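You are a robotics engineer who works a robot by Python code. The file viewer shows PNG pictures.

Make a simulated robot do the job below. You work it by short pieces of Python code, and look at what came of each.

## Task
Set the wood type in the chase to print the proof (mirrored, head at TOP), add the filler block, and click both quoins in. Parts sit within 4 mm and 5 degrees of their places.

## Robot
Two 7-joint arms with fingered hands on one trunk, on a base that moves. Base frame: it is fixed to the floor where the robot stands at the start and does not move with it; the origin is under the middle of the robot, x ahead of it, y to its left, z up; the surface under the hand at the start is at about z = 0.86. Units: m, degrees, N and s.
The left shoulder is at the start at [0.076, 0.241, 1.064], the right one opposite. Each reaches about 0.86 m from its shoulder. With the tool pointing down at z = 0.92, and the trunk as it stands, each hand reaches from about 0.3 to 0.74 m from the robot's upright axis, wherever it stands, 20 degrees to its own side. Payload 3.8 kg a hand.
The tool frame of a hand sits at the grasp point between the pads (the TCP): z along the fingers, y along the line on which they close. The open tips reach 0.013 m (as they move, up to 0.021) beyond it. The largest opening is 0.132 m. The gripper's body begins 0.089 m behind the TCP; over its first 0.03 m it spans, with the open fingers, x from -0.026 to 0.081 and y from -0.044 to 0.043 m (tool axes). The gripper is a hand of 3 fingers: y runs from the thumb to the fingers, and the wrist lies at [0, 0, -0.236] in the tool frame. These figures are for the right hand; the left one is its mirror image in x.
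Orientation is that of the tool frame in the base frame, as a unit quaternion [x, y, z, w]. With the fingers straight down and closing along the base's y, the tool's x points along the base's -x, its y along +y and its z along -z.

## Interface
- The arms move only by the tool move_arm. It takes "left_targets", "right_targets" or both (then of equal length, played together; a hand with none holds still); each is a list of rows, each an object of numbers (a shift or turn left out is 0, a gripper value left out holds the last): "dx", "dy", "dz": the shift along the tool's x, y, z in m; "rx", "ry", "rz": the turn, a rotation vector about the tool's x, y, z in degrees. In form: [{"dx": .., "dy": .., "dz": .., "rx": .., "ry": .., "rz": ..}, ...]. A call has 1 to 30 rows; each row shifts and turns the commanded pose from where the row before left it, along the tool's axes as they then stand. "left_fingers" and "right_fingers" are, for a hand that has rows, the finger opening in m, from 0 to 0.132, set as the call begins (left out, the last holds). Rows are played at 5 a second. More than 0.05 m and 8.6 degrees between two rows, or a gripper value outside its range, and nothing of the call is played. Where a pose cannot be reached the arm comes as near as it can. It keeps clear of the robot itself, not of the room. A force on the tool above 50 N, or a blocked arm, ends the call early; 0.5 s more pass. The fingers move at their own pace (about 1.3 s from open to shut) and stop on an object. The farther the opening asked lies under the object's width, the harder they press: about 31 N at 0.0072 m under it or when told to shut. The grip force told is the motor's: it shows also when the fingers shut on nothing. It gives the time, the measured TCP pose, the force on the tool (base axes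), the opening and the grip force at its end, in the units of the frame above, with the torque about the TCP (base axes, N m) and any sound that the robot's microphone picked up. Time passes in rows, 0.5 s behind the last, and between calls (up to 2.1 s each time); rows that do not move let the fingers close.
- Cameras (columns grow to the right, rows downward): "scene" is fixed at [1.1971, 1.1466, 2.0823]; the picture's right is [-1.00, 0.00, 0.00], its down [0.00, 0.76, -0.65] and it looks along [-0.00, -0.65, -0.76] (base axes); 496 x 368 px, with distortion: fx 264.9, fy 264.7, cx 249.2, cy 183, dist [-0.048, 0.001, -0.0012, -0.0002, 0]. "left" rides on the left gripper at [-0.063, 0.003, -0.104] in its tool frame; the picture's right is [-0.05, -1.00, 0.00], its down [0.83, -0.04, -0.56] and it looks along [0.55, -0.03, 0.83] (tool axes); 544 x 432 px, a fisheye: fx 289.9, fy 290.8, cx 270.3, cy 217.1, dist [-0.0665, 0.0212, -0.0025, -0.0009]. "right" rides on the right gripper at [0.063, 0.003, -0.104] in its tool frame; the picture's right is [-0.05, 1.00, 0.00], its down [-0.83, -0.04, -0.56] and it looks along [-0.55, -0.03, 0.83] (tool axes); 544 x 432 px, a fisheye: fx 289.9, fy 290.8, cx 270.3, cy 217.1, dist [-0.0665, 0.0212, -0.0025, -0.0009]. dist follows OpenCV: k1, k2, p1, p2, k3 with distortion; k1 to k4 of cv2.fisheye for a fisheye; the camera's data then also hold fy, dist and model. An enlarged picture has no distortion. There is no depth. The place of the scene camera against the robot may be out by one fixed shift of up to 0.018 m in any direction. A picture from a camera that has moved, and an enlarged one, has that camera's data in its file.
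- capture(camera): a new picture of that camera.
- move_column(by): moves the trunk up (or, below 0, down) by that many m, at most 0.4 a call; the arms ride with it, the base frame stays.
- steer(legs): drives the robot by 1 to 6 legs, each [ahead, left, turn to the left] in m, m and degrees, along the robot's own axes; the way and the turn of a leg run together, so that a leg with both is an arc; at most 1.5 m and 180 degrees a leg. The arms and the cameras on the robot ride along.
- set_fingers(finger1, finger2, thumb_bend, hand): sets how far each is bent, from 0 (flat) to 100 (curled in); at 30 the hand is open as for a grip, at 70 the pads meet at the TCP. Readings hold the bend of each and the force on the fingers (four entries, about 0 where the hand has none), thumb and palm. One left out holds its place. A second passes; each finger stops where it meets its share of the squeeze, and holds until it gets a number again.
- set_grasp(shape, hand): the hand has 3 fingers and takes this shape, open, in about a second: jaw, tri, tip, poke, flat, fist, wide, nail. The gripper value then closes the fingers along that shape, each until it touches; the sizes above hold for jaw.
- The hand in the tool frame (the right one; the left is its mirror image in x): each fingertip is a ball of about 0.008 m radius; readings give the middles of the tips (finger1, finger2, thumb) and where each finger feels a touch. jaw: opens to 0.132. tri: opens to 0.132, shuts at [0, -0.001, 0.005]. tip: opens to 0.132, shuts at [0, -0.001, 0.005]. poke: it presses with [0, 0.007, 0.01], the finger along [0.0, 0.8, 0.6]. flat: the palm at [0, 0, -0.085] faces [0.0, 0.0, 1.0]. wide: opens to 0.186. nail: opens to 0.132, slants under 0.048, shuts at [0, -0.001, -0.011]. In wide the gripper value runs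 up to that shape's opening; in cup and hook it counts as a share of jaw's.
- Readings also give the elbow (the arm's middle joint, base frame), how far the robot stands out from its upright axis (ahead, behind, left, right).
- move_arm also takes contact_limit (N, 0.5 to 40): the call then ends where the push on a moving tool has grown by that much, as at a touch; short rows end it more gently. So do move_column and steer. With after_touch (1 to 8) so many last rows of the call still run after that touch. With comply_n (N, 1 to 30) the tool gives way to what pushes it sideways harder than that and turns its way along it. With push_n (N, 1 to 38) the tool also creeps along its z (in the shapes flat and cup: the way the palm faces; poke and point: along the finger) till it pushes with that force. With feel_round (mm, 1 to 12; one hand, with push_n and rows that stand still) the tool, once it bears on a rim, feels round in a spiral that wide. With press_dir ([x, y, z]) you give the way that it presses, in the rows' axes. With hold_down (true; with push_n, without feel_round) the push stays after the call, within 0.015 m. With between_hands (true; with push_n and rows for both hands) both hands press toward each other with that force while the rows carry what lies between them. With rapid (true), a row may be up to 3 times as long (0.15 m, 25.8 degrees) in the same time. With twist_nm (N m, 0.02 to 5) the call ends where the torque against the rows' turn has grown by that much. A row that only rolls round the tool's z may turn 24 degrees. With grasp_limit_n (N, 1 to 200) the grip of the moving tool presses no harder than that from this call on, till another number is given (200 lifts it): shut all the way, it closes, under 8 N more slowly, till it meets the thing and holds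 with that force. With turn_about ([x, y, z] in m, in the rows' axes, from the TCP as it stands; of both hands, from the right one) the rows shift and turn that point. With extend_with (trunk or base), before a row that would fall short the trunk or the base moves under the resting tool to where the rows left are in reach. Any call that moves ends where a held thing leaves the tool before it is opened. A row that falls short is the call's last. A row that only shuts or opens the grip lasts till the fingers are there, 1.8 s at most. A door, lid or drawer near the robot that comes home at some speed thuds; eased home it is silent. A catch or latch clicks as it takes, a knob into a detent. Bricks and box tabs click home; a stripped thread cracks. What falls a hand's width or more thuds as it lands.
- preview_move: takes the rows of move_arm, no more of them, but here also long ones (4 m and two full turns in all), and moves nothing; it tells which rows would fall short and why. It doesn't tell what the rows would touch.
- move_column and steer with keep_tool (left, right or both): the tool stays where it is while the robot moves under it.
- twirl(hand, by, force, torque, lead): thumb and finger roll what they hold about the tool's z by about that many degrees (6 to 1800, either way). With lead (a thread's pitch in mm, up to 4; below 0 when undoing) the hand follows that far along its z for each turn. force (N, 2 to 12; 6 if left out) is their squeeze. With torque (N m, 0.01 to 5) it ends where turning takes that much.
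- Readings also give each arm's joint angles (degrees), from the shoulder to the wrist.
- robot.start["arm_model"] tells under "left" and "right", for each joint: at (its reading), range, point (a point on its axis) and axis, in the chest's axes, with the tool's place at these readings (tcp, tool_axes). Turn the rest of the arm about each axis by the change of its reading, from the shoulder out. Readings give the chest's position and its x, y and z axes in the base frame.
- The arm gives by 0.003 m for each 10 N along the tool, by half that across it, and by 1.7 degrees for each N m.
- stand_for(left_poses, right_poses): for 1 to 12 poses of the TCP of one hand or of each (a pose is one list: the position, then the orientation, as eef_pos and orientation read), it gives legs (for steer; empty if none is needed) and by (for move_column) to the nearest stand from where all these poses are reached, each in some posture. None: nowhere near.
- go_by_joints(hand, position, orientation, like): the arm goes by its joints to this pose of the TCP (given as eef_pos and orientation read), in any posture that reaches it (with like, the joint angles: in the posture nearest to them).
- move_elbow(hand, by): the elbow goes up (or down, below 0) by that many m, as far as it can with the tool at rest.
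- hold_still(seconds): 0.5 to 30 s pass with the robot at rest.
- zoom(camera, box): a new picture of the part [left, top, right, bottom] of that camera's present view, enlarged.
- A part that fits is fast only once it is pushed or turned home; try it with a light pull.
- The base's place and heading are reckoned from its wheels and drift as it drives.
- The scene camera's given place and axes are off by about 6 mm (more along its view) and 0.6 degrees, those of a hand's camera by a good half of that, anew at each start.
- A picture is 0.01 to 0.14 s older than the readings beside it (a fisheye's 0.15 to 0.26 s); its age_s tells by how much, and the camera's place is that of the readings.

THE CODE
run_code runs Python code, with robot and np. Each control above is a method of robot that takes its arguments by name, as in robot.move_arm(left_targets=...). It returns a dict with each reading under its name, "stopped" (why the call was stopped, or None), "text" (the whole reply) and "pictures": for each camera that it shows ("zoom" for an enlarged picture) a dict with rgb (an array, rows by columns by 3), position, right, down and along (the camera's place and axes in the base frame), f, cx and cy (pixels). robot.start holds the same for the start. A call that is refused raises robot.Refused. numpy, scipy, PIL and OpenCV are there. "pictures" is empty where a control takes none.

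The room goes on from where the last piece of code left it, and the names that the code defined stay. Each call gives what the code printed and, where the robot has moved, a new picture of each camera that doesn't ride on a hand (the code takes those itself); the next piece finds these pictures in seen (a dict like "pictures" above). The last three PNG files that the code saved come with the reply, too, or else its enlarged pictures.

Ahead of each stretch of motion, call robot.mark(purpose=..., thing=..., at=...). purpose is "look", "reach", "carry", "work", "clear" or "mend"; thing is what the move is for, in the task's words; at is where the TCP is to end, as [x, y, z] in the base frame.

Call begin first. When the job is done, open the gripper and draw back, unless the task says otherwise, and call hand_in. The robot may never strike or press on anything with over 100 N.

Request:
begin()

```text
The code runs in /workdir/runs/start0.
time: 0.0
left_eef_pos: [0.3664, 0.4344, 1.1278]
left_orientation: [0.001, 1.0, 0.0, -0.001]
left_contact_force: [0.3, 0.6, 0.3]
left_ft_torque: [0.01, -0.01, 0.03]
left_finger_gap: 0.132
left_finger_force: 0.0
left_shape: jaw
left_bend: [30.0, 30.0, 30.0]
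left_finger forces: [0.0, 0.0, 0.1, 0.1, 0.0, 0.0]
left_fingertips: [[-0.0123, 0.0739, 0.0049], [0.012, 0.0741, 0.0043], [0.0006, -0.0758, 0.0041]]
left_joint angles: [49.8, 128.8, -1.1, 95.5, -50.8, 106.9, -72.2]
left_elbow: [0.0951, 0.498, 1.2618]
right_eef_pos: [0.4383, 0.0418, 0.9886]
right_orientation: [0.001, 1.0, -0.001, 0.0]
right_contact_force: [-0.1, -0.2, -0.6]
right_ft_torque: [0.02, 0.0, 0.03]
right_finger_gap: 0.1317
right_finger_force: 0.0
right_shape: jaw
right_bend: [30.0, 30.0, 30.0]
right_finger forces: [0.0, 0.0, 0.0, 0.0, 0.0, 0.0]
right_fingertips: [[0.0123, 0.0743, 0.004], [-0.013, 0.0737, 0.0053], [0.0, -0.0754, 0.0036]]
right_joint angles: [116.7, 29.8, -51.8, 93.9, 94.0, -112.8, 0.6]
right_elbow: [0.4104, -0.2308, 1.1052]
trunk travel left (down, up): [-0.375, 0.107]
robot x, y, heading: [0.0049, 0.0025, -0.1]
stands out: [0.491, 0.28, 0.573, 0.311]
chest position: [0.0407, -0.0, 1.0744]
chest axes: [[0.8929, 0.0, -0.4503], [0.0, 1.0, 0.0], [0.4503, 0.0, 0.8929]]
at 0 s; pictures: scene
```

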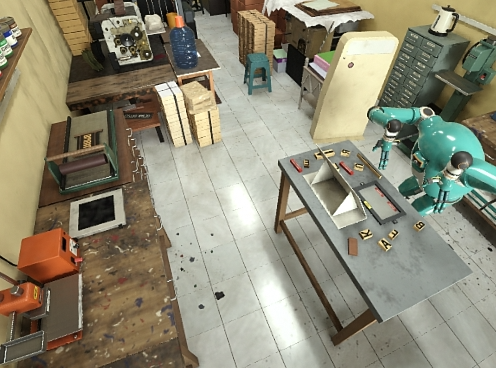

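```python
from PIL import Image
import os, json
def save(p,name):
    Image.fromarray(np.asarray(p['rgb']).astype(np.uint8)).save(name)
print(robot.start.keys())
z=robot.zoom(camera='scene',box=[270,130,470,280])
pz=z['pictures']['zoom']
print({k:v for k,v in pz.items() if k!='rgb'}, pz['rgb'].shape)
save(pz,'z0.png')
l=robot.capture(camera='left'); r=robot.capture(camera='right')
pl=l['pictures']['left']; pr=r['pictures']['right']
print({k:v for k,v in pl.items() if k!='rgb'})
print({k:v for k,v in pr.items() if k!='rgb'})
save(pl,'l0.png'); save(pr,'r0.png')
print(l['text'])
```

```text
dict_keys(['stopped', 'text', 'time', 'left_eef_pos', 'left_orientation', 'left_contact_force', 'left_ft_torque', 'left_finger_gap', 'left_finger_force', 'left_shape', 'left_bend', 'left_finger forces', 'left_fingertips', 'left_joint angles', 'left_elbow', 'right_eef_pos', 'right_orientation', 'right_contact_force', 'right_ft_torque', 'right_finger_gap', 'right_finger_force', 'right_shape', 'right_bend', 'right_finger forces', 'right_fingertips', 'right_joint angles', 'right_elbow', 'trunk travel left (down, up)', 'robot x, y, heading', 'stands out', 'chest position', 'chest axes', 'pictures', 'arm_model'])
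{'position': array([1.1971, 1.1466, 2.0823]), 'right': array([-1.e+00,  5.e-04,  0.e+00]), 'down': array([ 4.000e-04,  7.626e-01, -6.468e-01]), 'along': array([-3.000e-04, -6.468e-01, -7.626e-01]), 'f': 623.4, 'cx': -48.5, 'cy': 129.0, 'age_s': 0.116} (369, 496, 3)
{'position': array([0.4298, 0.4374, 1.2313]), 'right': array([ 5.160e-02, -9.987e-01, -1.000e-04]), 'down': array([-0.83  , -0.043 ,  0.5561]), 'along': array([-0.5554, -0.0286, -0.8311]), 'f': 289.9, 'cx': 270.3, 'cy': 217.1, 'fy': 290.8, 'dist': array([-0.0665,  0.0212, -0.0025, -0.0009]), 'model': 'fisheye', 'age_s': 0.233}
{'position': array([0.3753, 0.0452, 1.0913]), 'right': array([ 5.180e-02,  9.986e-01, -5.000e-04]), 'down': array([ 0.8303, -0.0429,  0.5556]), 'along': array([ 0.5548, -0.0292, -0.8315]), 'f': 289.9, 'cx': 270.3, 'cy': 217.1, 'fy': 290.8, 'dist': array([-0.0665,  0.0212, -0.0025, -0.0009]), 'model': 'fisheye', 'age_s': 0.193}
taken
at 0 s; pictures: z0.png, l0.png, r0.png
```

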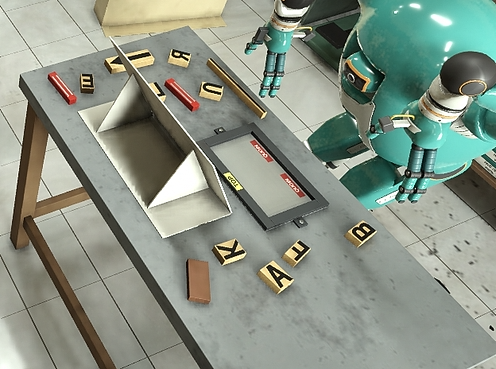

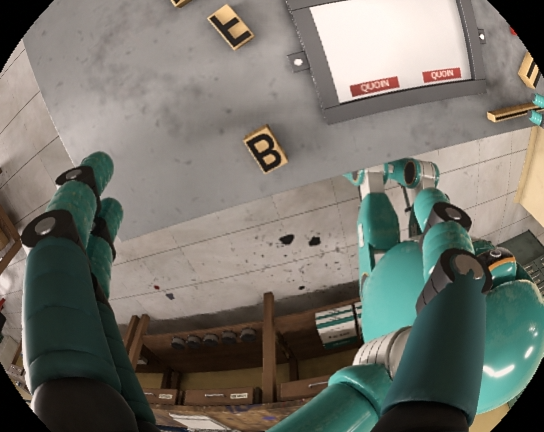

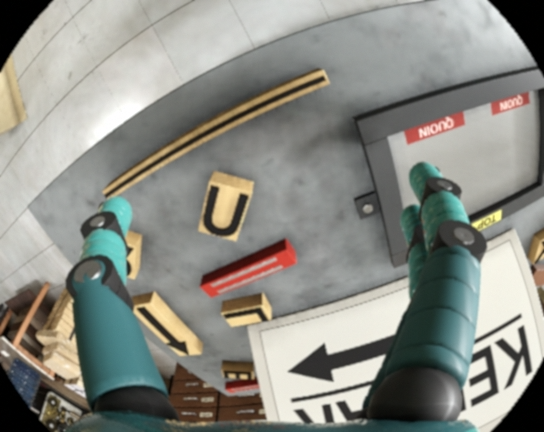

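```python
def zoom(cam,box,name=None,up=2):
    z=robot.zoom(camera=cam,box=box)['pictures']['zoom']
    if name:
        im=Image.fromarray(z['rgb']); im=im.resize((im.width*up,im.height*up),Image.LANCZOS); im.save(name)
    return z
zA=zoom('scene',[284,138,374,205],'zA.png')
zB=zoom('scene',[330,172,420,239],'zB.png')
zC=zoom('scene',[340,205,430,272],'zC.png')
print(robot.start['arm_model'])
```

```text
{'left': {'at': [49.85, 128.78, -1.08, 95.49, -50.77, 106.92, -72.17], 'range': [[-66.0, 170.0], [-23.0, 147.0], [-147.0, 147.0], [2.0, 144.0], [-164.0, 164.0], [-115.0, 115.0], [-172.0, 172.0]], 'point': [[0.02, 0.1739, 0.0], [0.0356, 0.2408, 0.0069], [0.0084, 0.3199, 0.0554], [-0.0356, 0.4982, 0.1899], [0.0229, 0.4937, 0.2705], [0.161, 0.4344, 0.4061], [0.1857, 0.4344, 0.357]], 'axis': [[0.0, -0.9553, -0.2955], [0.6448, -0.2259, 0.7302], [0.2812, -0.8182, -0.5014], [0.6984, 0.5329, -0.4778], [-0.682, 0.2932, -0.67], [0.2737, 0.9519, 0.1379], [-0.4502, 0.0001, 0.8929]], 'slides': [False, False, False, False, False, False, False], 'tcp': [0.2674, 0.4344, 0.1951], 'tool_axes': [[-0.8929, 0.0002, -0.4502], [0.0002, 1.0, 0.0], [0.4502, -0.0001, -0.8929]]}, 'right': {'at': [116.7, 29.81, -51.77, 93.9, 94.04, -112.81, 0.63], 'range': [[-66.0, 170.0], [-23.0, 147.0], [-147.0, 147.0], [2.0, 144.0], [-164.0, 164.0], [-115.0, 115.0], [-172.0, 172.0]], 'point': [[0.02, -0.1739, 0.0], [0.0382, -0.2342, 0.0282], [0.1225, -0.2418, 0.075], [0.3156, -0.2325, 0.1952], [0.3236, -0.1453, 0.2428], [0.2864, 0.0413, 0.3119], [0.3112, 0.0413, 0.2628]], 'axis': [[0.0, -0.9553, 0.2955], [0.4493, -0.264, -0.8535], [0.8718, -0.0792, 0.4835], [-0.4738, -0.3875, 0.7908], [-0.1837, 0.9217, 0.3416], [0.8925, 0.0108, 0.4508], [0.4509, 0.0001, -0.8926]], 'slides': [False, False, False, False, False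, False, False], 'tcp': [0.393, 0.0413, 0.1009], 'tool_axes': [[-0.8926, 0.0003, -0.4509], [0.0002, 1.0, 0.0002], [0.4509, 0.0001, -0.8926]]}}
at 0 s; pictures: zA.png, zB.png, zC.png
```

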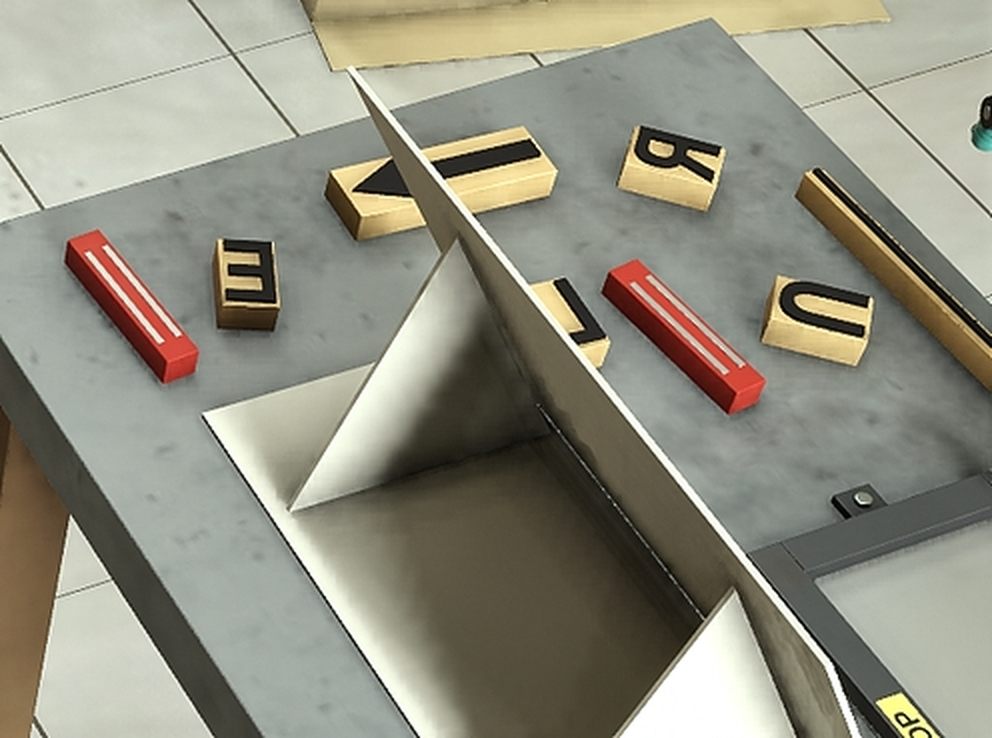

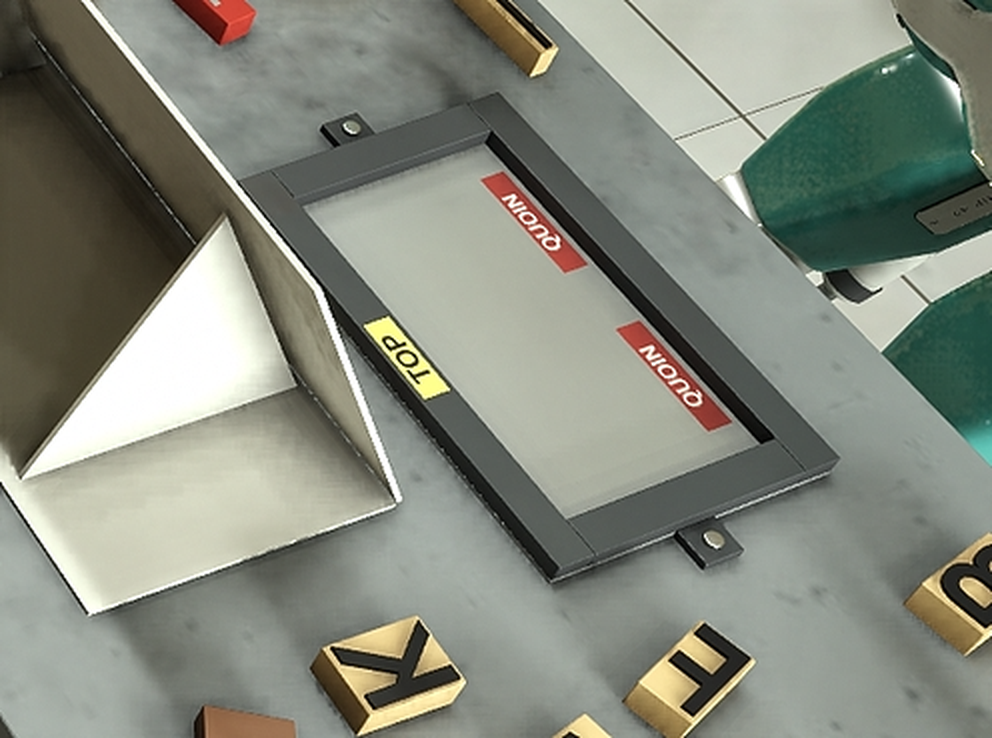

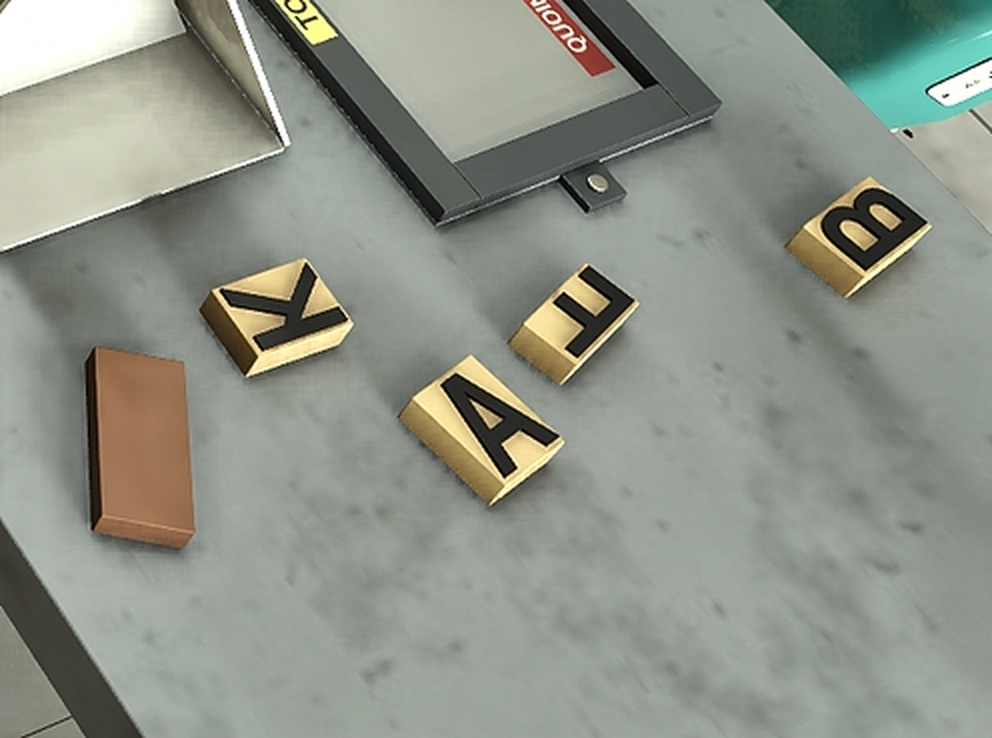

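```python
z1=zoom('right',[230,210,544,432],'z1.png')
z2=zoom('right',[330,30,544,260],'z2.png')
z3=zoom('left',[270,0,510,150],'z3.png')
for z in (z1,z2,z3): print({k:v for k,v in z.items() if k!='rgb'}, z['rgb'].shape)
```

```text
{'position': array([0.3753, 0.0452, 1.0913]), 'right': array([ 5.180e-02,  9.986e-01, -5.000e-04]), 'down': array([ 0.8303, -0.0429,  0.5556]), 'along': array([ 0.5548, -0.0292, -0.8315]), 'f': 233.8, 'cx': 42.3, 'cy': 42.3, 'age_s': 0.193} (544, 544, 3)
{'position': array([0.3753, 0.0452, 1.0913]), 'right': array([ 5.180e-02,  9.986e-01, -5.000e-04]), 'down': array([ 0.8303, -0.0429,  0.5556]), 'along': array([ 0.5548, -0.0292, -0.8315]), 'f': 227.9, 'cx': 55.2, 'cy': 488.4, 'age_s': 0.193} (544, 544, 3)
{'position': array([0.4298, 0.4374, 1.2313]), 'right': array([ 5.160e-02, -9.987e-01, -1.000e-04]), 'down': array([-0.83  , -0.043 ,  0.5561]), 'along': array([-0.5554, -0.0286, -0.8311]), 'f': 253.5, 'cx': 0.2, 'cy': 543.4, 'age_s': 0.233} (544, 544, 3)
at 0 s; pictures: z1.png, z2.png, z3.png
```

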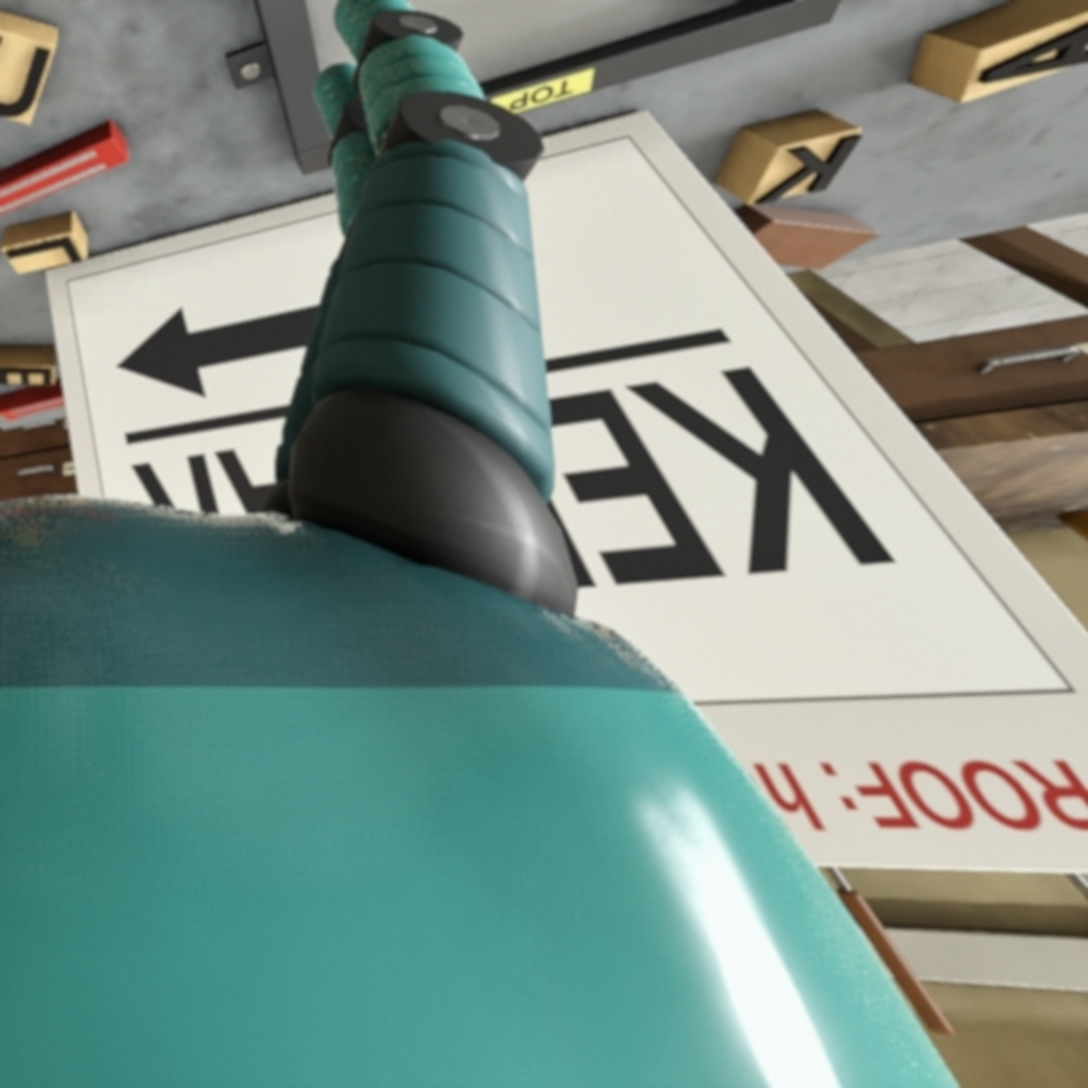

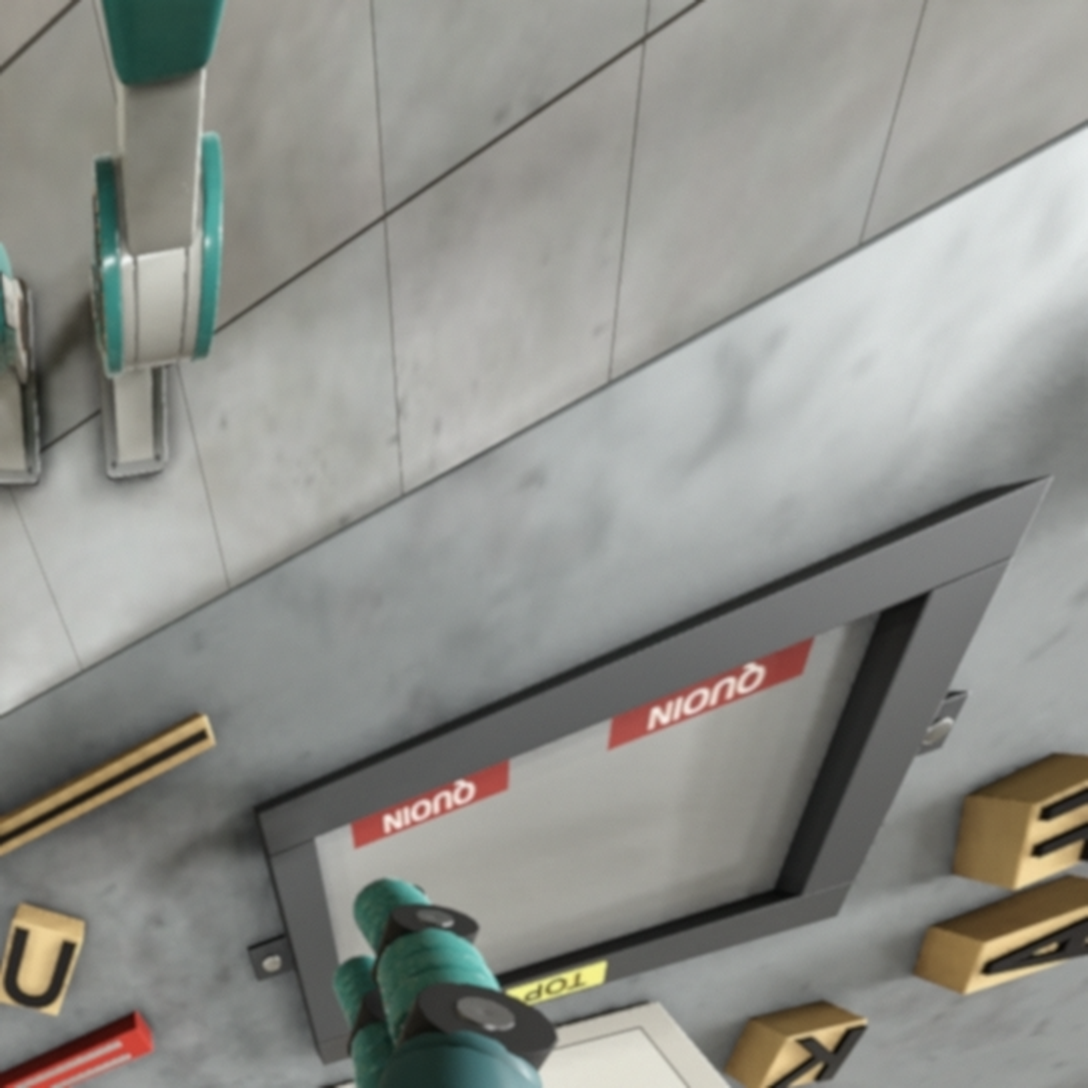

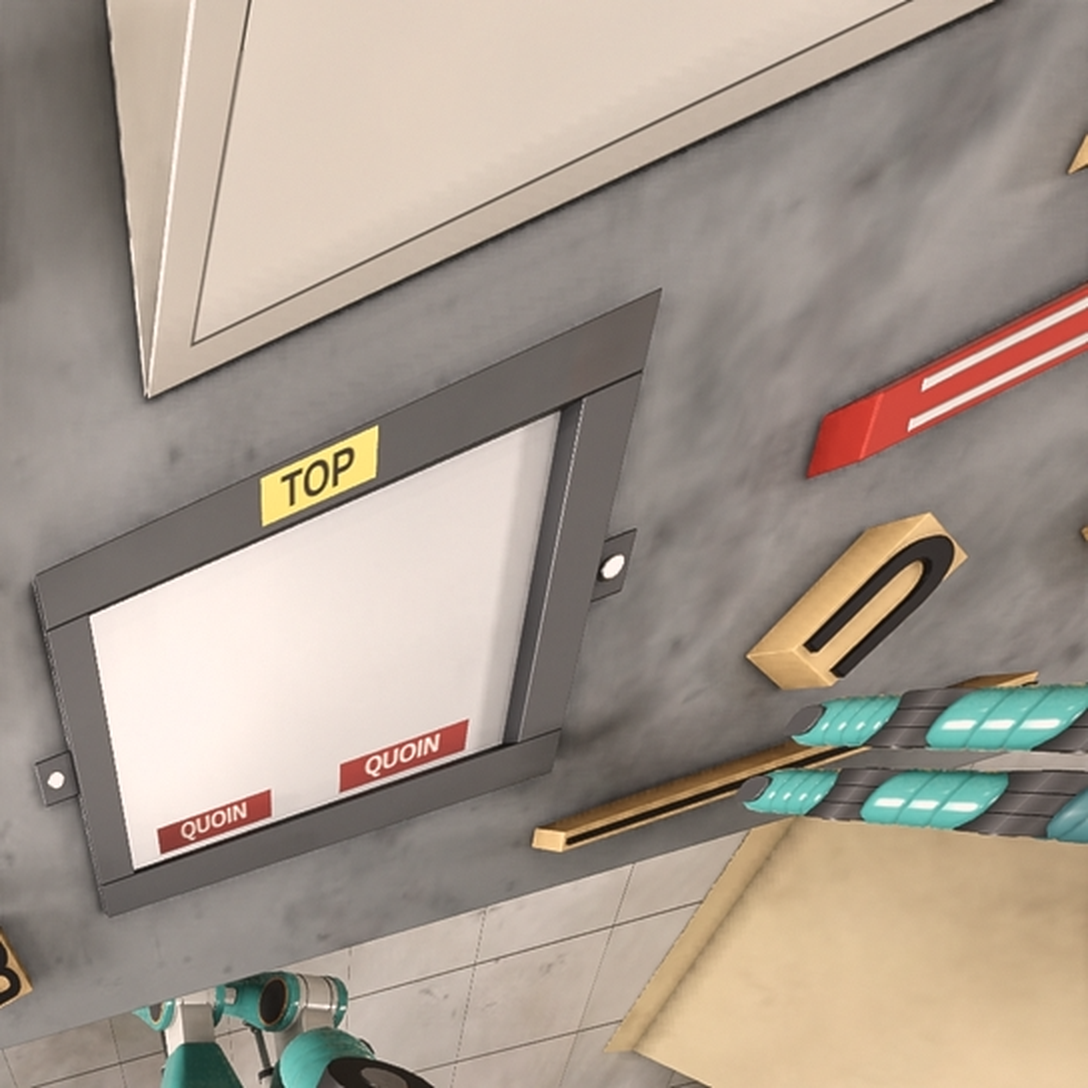

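```python
import cv2
from scipy.spatial.transform import Rotation as Rot
def camR(p):
    R=np.stack([p['right'],p['down'],p['along']],1).astype(float)
    U,S,Vt=np.linalg.svd(R); return U@Vt
def proj(p,P):
    P=np.asarray(P,float); sh=P.shape[:-1]; P=P.reshape(-1,3)
    c=(P-p['position'])@camR(p)
    fx=p['f']; fy=p.get('fy',fx)
    if p.get('model')=='fisheye':
        r=np.hypot(c[:,0],c[:,1])+1e-12; th=np.arctan2(r,c[:,2]); k=p['dist']
        td=th*(1+k[0]*th**2+k[1]*th**4+k[2]*th**6+k[3]*th**8)
        u=fx*td*c[:,0]/r+p['cx']; v=fy*td*c[:,1]/r+p['cy']
        u[th>1.5]=-1e4
    else:
        zz=np.where(c[:,2]>1e-4,c[:,2],np.nan)
        x=c[:,0]/zz; y=c[:,1]/zz
        if 'dist' in p:
            k1,k2,p1,p2,k3=p['dist']; r2=x*x+y*y; d=1+k1*r2+k2*r2**2+k3*r2**3
            x,y=x*d+2*p1*x*y+p2*(r2+2*x*x), y*d+p1*(r2+2*y*y)+2*p2*x*y
        u=np.nan_to_num(fx*x+p['cx'],nan=-1e4); v=np.nan_to_num(fy*y+p['cy'],nan=-1e4)
    return np.stack([u,v],-1).reshape(sh+(2,))
def ray(p,uv):
    u,v=uv; fx=p['f']; fy=p.get('fy',fx)
    x=(u-p['cx'])/fx; y=(v-p['cy'])/fy
    if p.get('model')=='fisheye':
        td=np.hypot(x,y)+1e-12; k=p['dist']; th=td
        for i in range(30): th=td/(1+k[0]*th**2+k[1]*th**4+k[2]*th**6+k[3]*th**8)
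        d=np.array([np.sin(th)*x/td,np.sin(th)*y/td,np.cos(th)])
    else:
        if 'dist' in p:
            x,y=cv2.undistortPoints(np.array([[[x,y]]],float),np.eye(3),np.array(p['dist'],float))[0,0]
        d=np.array([x,y,1.0]); d/=np.linalg.norm(d)
    return camR(p)@d
def onz(p,uv,z):
    d=ray(p,uv); return p['position']+d*(z-p['position'][2])/d[2]
def tri(obs):
    A=np.zeros((3,3)); b=np.zeros(3)
    for p,uv in obs:
        d=ray(p,uv); M=np.eye(3)-np.outer(d,d); A+=M; b+=M@p['position']
    P=np.linalg.solve(A,b)
    return P,[float(np.linalg.norm(np.cross(P-p['position'],ray(p,uv)))) for p,uv in obs]
def ortho(p,z,x0,x1,y0,y1,res=0.0005,name=None,grid=0.02):
    # picture: up = +x, right = -y
    xs=np.arange(x1,x0,-res); ys=np.arange(y1,y0,-res)
    X,Y=np.meshgrid(xs,ys,indexing='ij'); P=np.stack([X,Y,np.full_like(X,z)],-1)
    uv=proj(p,P).astype(np.float32)
    im=cv2.remap(np.ascontiguousarray(p['rgb']),uv[...,0],uv[...,1],cv2.INTER_CUBIC)
    if grid:
        for x in np.arange(np.ceil(x0/grid)*grid,x1,grid):
            r=int(round((x1-x)/res)); cv2.line(im,(0,r),(8,r),(0,255,255),1); cv2.putText(im,'%.2f'%x,(9,r+4),0,0.35,(0,255,255),1)
        for y in np.arange(np.ceil(y0/grid)*grid,y1,grid):
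            c=int(round((y1-y)/res)); cv2.line(im,(c,0),(c,8),(0,255,255),1); cv2.putText(im,'%.2f'%y,(c-14,20),0,0.35,(0,255,255),1)
    if name: Image.fromarray(im).save(name)
    return im
h=lambda a:((a[0]+.5)/2-.5,(a[1]+.5)/2-.5)
# bolts & chase corners
print('bolt R',tri([(z2,h((272,963))),(z3,h((612,567))),(zB,h((351,127)))]))
print('bolt R hands',tri([(z2,h((272,963))),(z3,h((612,567)))]))
print('bolt L hands',tri([(z2,h((937,735))),(z3,h((56,779)))]))
print('quoin lab',tri([(z2,h((354,847))),(z3,h((468,720)))]),tri([(z2,h((609,748))),(z3,h((271,791)))]),tri([(z2,h((806,672))),(z3,h((158,828)))]))
print('corner near R',tri([(z2,h((256,808))),(z3,h((552,772)))]))
print('corner near L',tri([(z2,h((1049,477))),(z3,h((109,916)))]))
print('corner far L',tri([(z2,h((836,914))),(z3,h((35,577)))]))
print('TOP',tri([(z2,h((606,963))),(z3,h((263,526)))]))
for nm,uv in dict(boltR=(351,127),boltL=(714,540),nR=(498,93),nL=(838,457),fL=(559,572)).items():
    print(nm,onz(zB,h(uv),0.875))
```

```text
bolt R (array([0.51760079, 0.12992344, 0.87434738]), [0.0024020746139737253, 0.0055334194371879026, 0.004660376143660737])
bolt R hands (array([0.52111327, 0.13054942, 0.86797435]), [0.0016758189701597782, 0.0016758189701597038])
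bolt L hands (array([0.41610355, 0.40284191, 0.86772157]), [0.00031786043544259935, 0.000317860435442694])
quoin lab (array([0.45633808, 0.1639983 , 0.86286918]), [0.0014101949461266306, 0.0014101949461264108]) (array([0.41559173, 0.26716791, 0.86357075]), [0.0005972119305726005, 0.0005972119305725364]) (array([0.39095007, 0.33322044, 0.86331742]), [0.0009516468039756385, 0.0009516468039755835])
corner near R (array([0.43263458, 0.10854202, 0.87439351]), [0.0023683686641313173, 0.0023683686641312288])
corner near L (array([0.33743279, 0.35777994, 0.87390309]), [0.00019829650536879443, 0.00019829650536880747])
corner far L (array([0.50239302, 0.42396849, 0.87133937]), [0.0007755092065615522, 0.0007755092065616415])
TOP (array([0.5253513 , 0.31501125, 0.8745504 ]), [0.0006571998185054929, 0.0006571998185054896])
boltR [0.51371501 0.12541908 0.875     ]
boltL [0.40754802 0.39688496 0.875     ]
nR [0.42279243 0.10007071 0.875     ]
nL [0.32588801 0.34732992 0.875     ]
fL [0.49138418 0.41537789 0.875     ]
at 0 s; pictures: none, as the robot has not moved
```

```python
def mosaic(zs,z,x0,x1,y0,y1,res,name):
    out=None
    for p in zs:
        im=ortho(p,z,x0,x1,y0,y1,res,grid=0)
        out=im if out is None else np.where((out.sum(-1)==0)[...,None],im,out)
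    grid=0.05
    out=np.ascontiguousarray(out)
    for x in np.arange(np.ceil(x0/grid)*grid,x1,grid):
        r=int(round((x1-x)/res)); cv2.line(out,(0,r),(8,r),(0,255,255),1); cv2.putText(out,'%.2f'%x,(9,r+4),0,0.4,(0,255,255),1)
    for y in np.arange(np.ceil(y0/grid)*grid,y1,grid):
        c=int(round((y1-y)/res)); cv2.line(out,(c,0),(c,8),(0,255,255),1); cv2.putText(out,'%.2f'%y,(c-14,20),0,0.4,(0,255,255),1)
    Image.fromarray(out).save(name)
zD=zoom('scene',[310,130,400,197])
mosaic([zB,zC,zA,zD,pz],0.883,0.25,0.90,-0.25,0.65,0.0007,'m_scene.png')
ortho(pr,0.883,0.3,0.9,-0.25,0.65,0.0008,'o_r.png',0.05)
ortho(pl,0.875,0.25,0.65,0.0,0.65,0.0006,'o_l.png',0.05);
```

```text
at 0 s; pictures: m_scene.png, o_r.png, o_l.png
```

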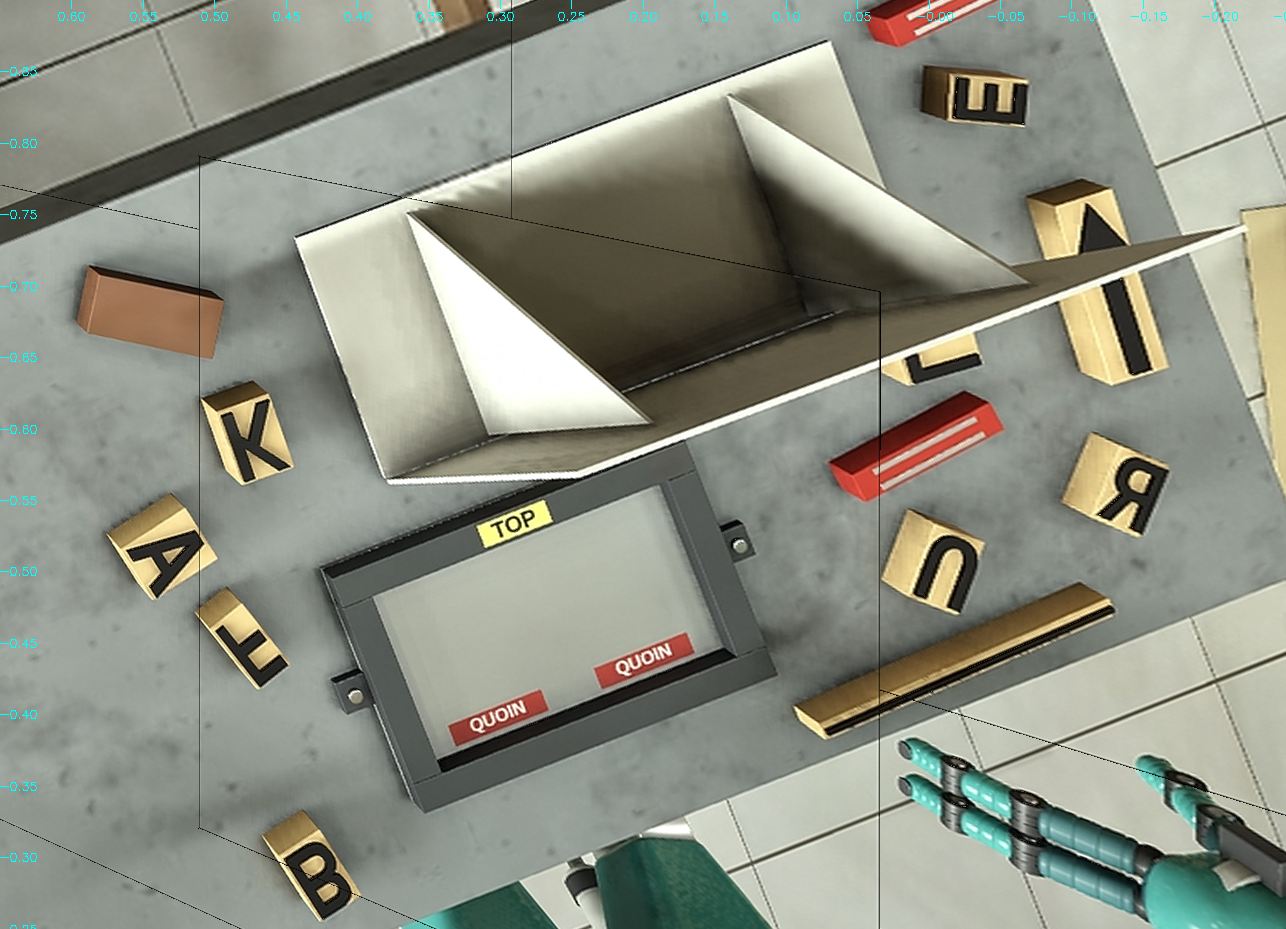

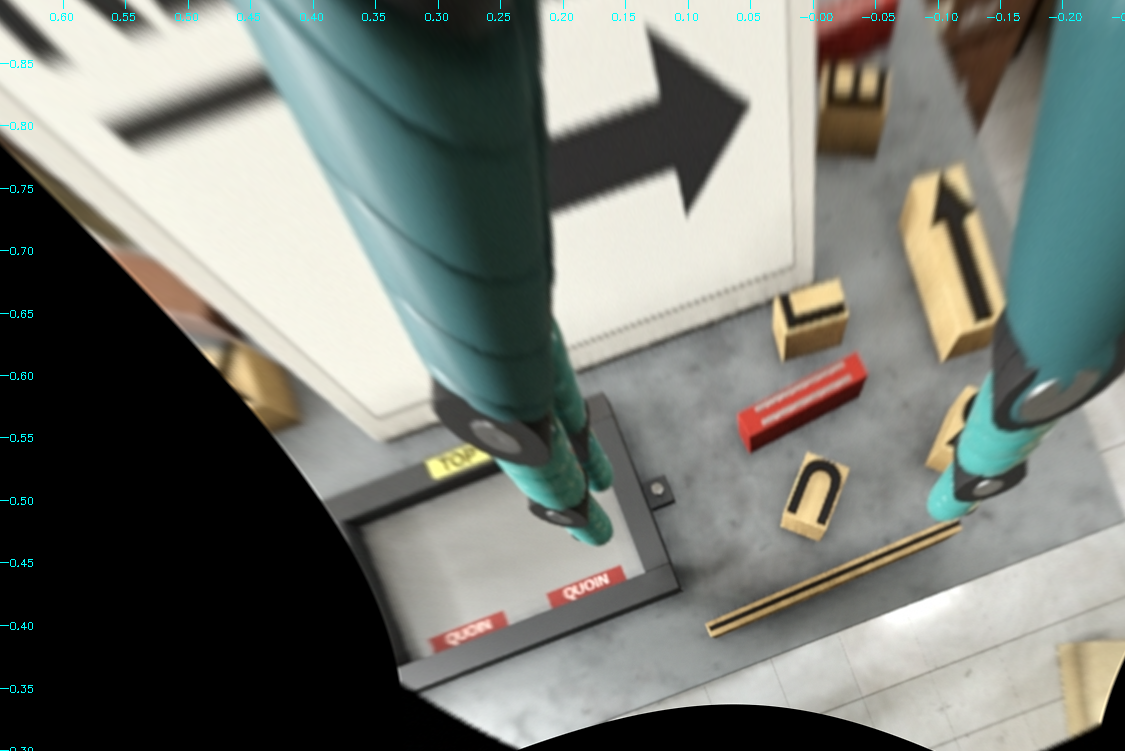

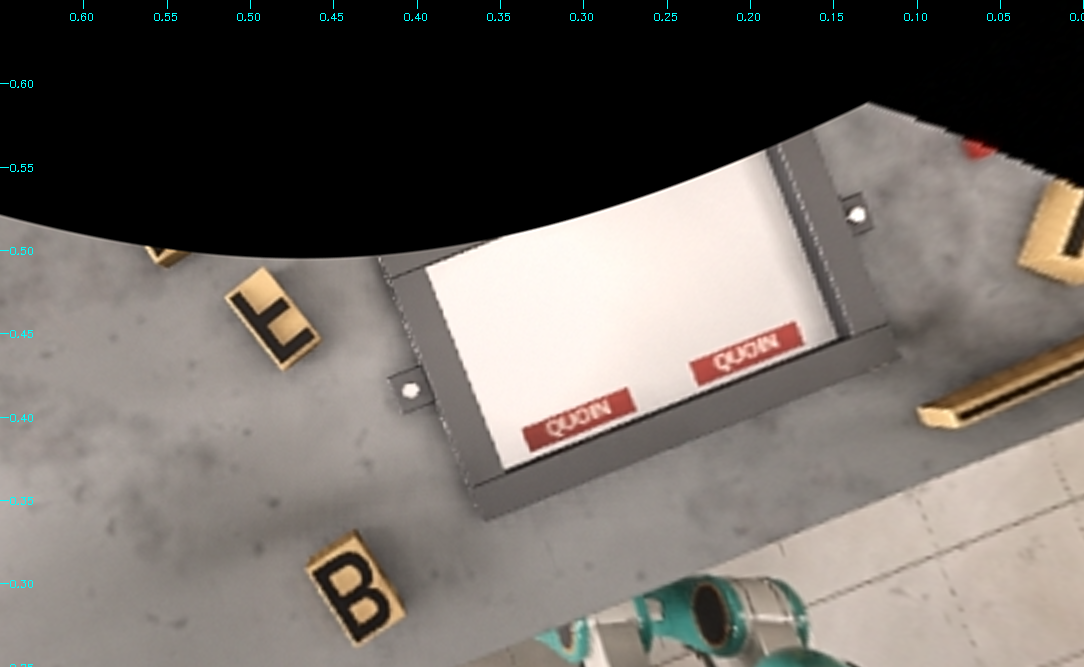

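```python
zU=zoom('right',[180,160,280,260],'zU.png')
zQ=zoom('right',[195,220,310,335],'zQ.png')
zF=zoom('left',[195,0,265,70],'zF.png')
```

```text
at 0 s; pictures: zU.png, zQ.png, zF.png
```

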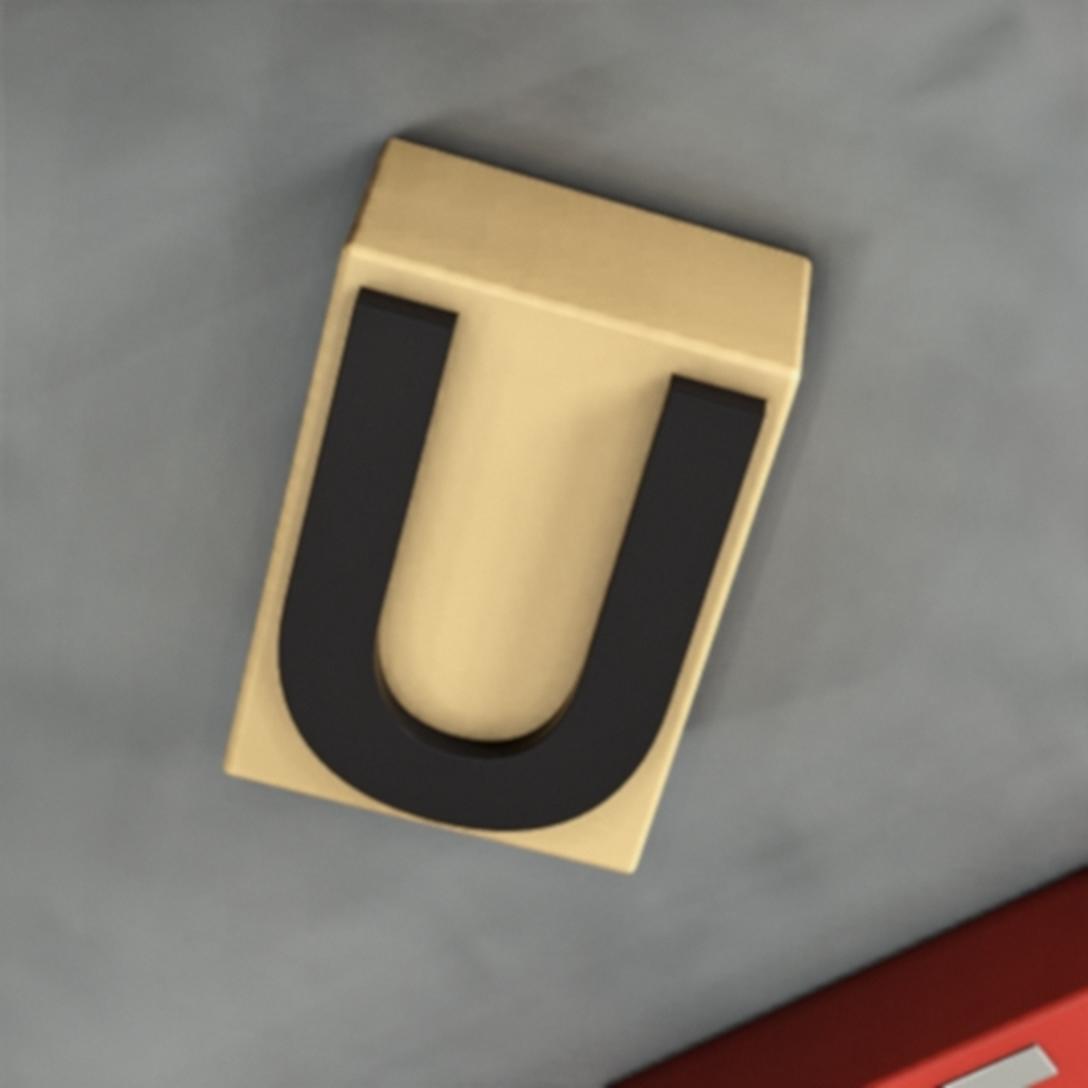

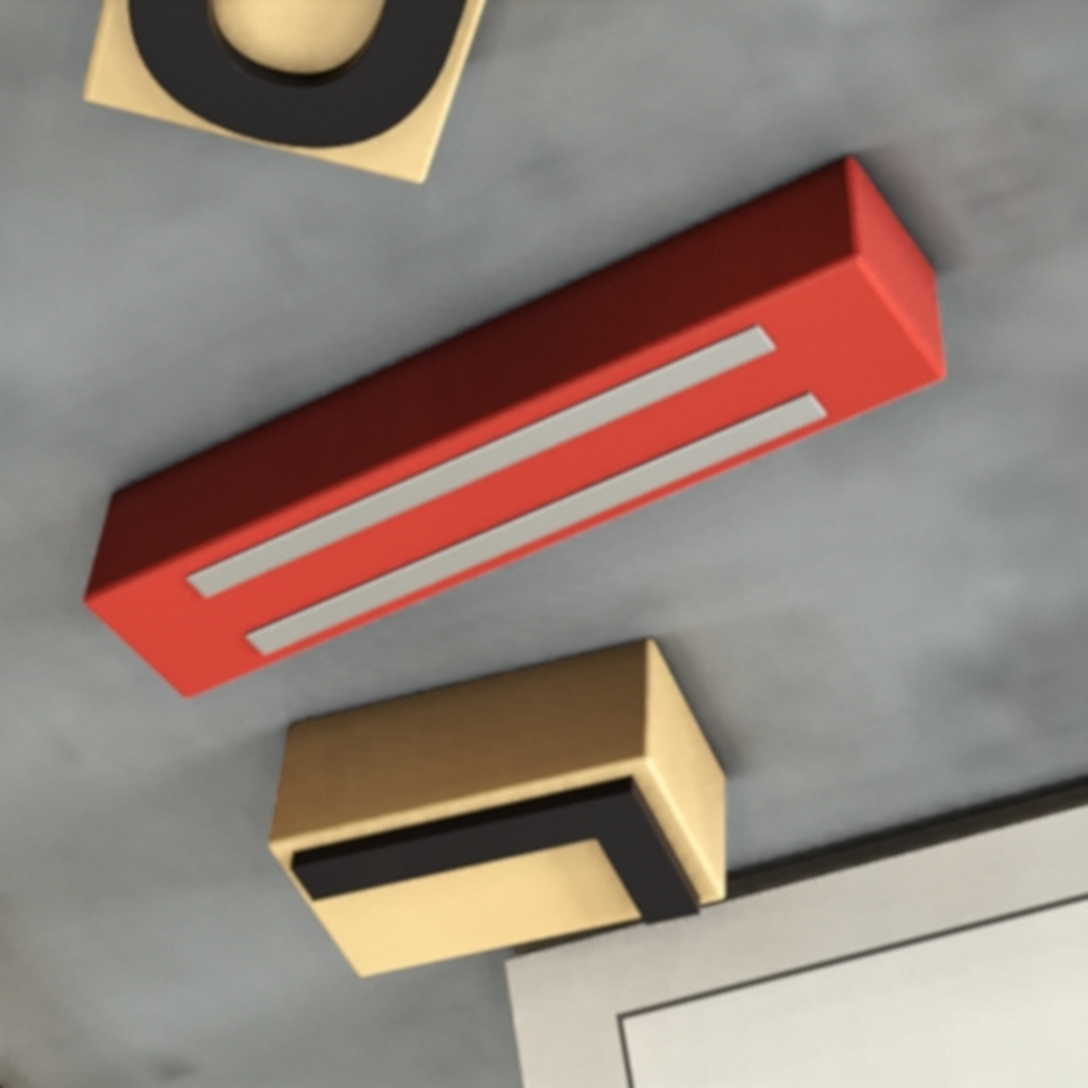

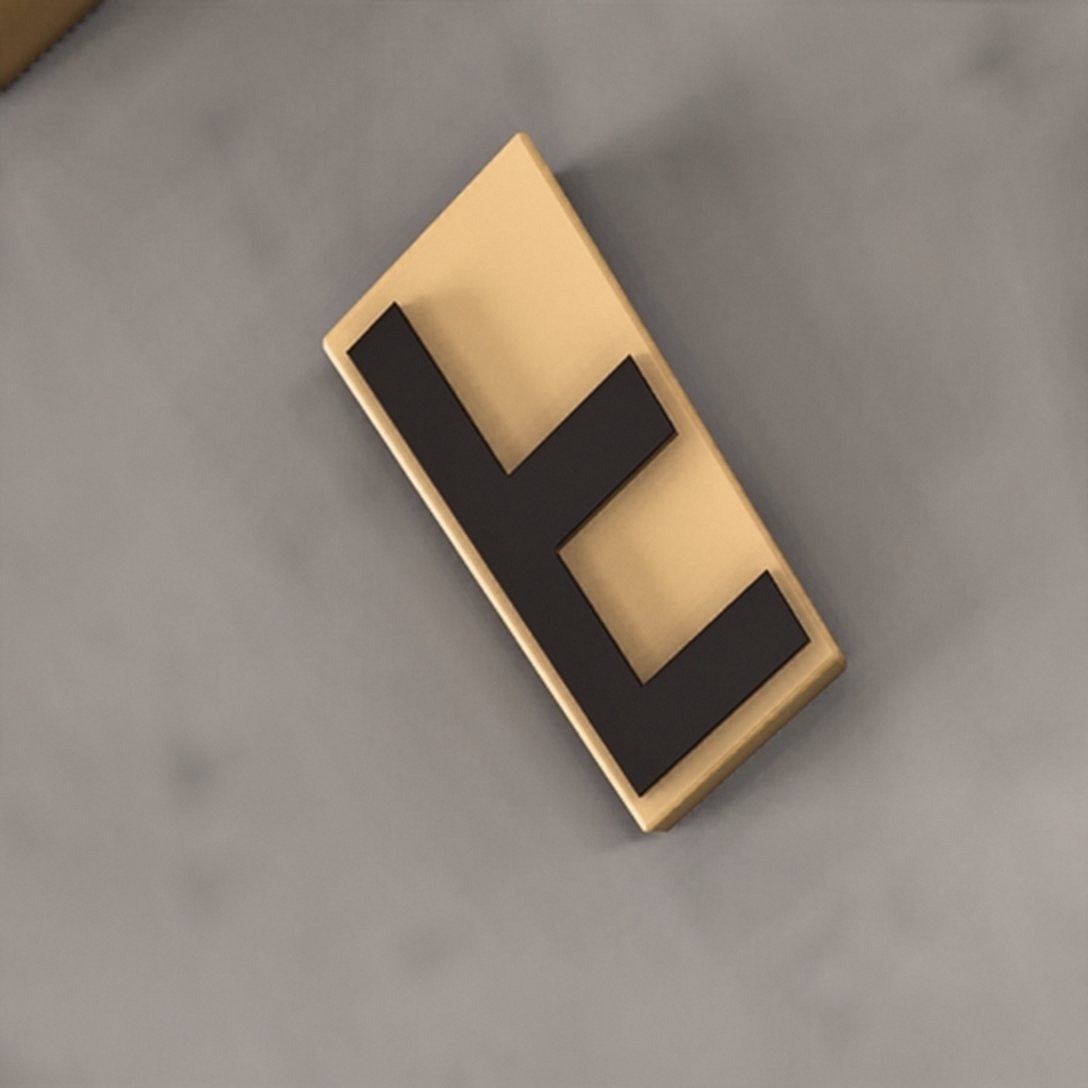

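```python
from scipy.optimize import least_squares
def boxpt(q,s,z0):
    x,y,a,l,w,hh=q; c,sn=np.cos(np.radians(a)),np.sin(np.radians(a))
    return np.array([x+c*s[0]*l/2-sn*s[1]*w/2, y+sn*s[0]*l/2+c*s[1]*w/2, z0+s[2]*hh])
def fitbox(obs,q0,z0=0.86,fix={}):
    # obs: (pic, uv, (sl,sw,top))
    free=[i for i in range(6) if i not in fix]
    def full(v):
        q=np.array(q0,float); q[free]=v
        for k,val in fix.items(): q[k]=val
        return q
    def f(v):
        q=full(v); return np.concatenate([(proj(p,boxpt(q,s,z0))-uv)/p['f']*np.linalg.norm(p['position']-boxpt(q,s,z0))*1000 for p,uv,s in obs])
    r=least_squares(f,np.array(q0,float)[free],x_scale=np.array([1,1,1000,1,1,1])[free])
    return full(r.x),np.sqrt(np.mean(r.fun**2))
np.set_printoptions(precision=4,suppress=True,linewidth=160)
print('U',fitbox([(zU,h(a),s) for a,s in [((343,247),(-1,-1,1)),((801,374),(-1,1,1)),((224,772),(1,-1,1)),((634,875),(1,1,1)),((391,137),(-1,-1,0)),((813,259),(-1,1,0))]],[0.5,0,-20,0.054,0.035,0.024]))
print('Q',fitbox([(zQ,h(a),s) for a,s in [((857,255),(1,1,1)),((946,376),(1,-1,1)),((84,600),(-1,1,1)),((187,699),(-1,-1,1)),((851,155),(1,1,0)),((935,272),(1,-1,0)),((113,493),(-1,1,0))]],[0.58,0,115,0.1,0.02,0.02]))
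print('L',fitbox([(zQ,h(a),s) for a,s in [((646,757),(1,1,1)),((724,899),(1,-1,1)),((269,842),(-1,1,1)),((361,978),(-1,-1,1)),((651,638),(1,1,0)),((726,776),(1,-1,0)),((290,723),(-1,1,0))]],[0.65,0,105,0.054,0.03,0.024]))
print('F',[onz(zF,h(a),0.885) for a in [(520,131),(321,342),(647,833),(846,657)]])
def dist2(a,b): return np.linalg.norm(np.array(a)-np.array(b))
Fp=[onz(zF,h(a),0.885) for a in [(520,131),(321,342),(647,833),(846,657)]]
print([dist2(Fp[i],Fp[(i+1)%4]) for i in range(4)])
zC1=zoom('left',[280,0,380,130],'zC1.png')
zC2=zoom('left',[420,0,510,110],'zC2.png')
zC3=zoom('right',[345,95,445,200],'zC3.png')
```

```text
U (array([  0.5097,  -0.0028, -21.035 ,   0.0538,   0.037 ,   0.0205]), np.float64(0.08622425134495831))
Q (array([  0.5904,   0.0079, 117.613 ,   0.1095,   0.0211,   0.0182]), np.float64(0.05559587030745501))
L (array([  0.6597,   0.001 , 106.1014,   0.0537,   0.031 ,   0.02  ]), np.float64(0.13304013875510817))
F [array([0.4881, 0.4903, 0.885 ]), array([0.4702, 0.5128, 0.885 ]), array([0.4278, 0.4788, 0.885 ]), array([0.4457, 0.4556, 0.885 ])]
[np.float64(0.028732774185065178), np.float64(0.054364908677475225), np.float64(0.029354807723742198), np.float64(0.05481103628459456)]
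at 0 s; pictures: zC1.png, zC2.png, zC3.png
```

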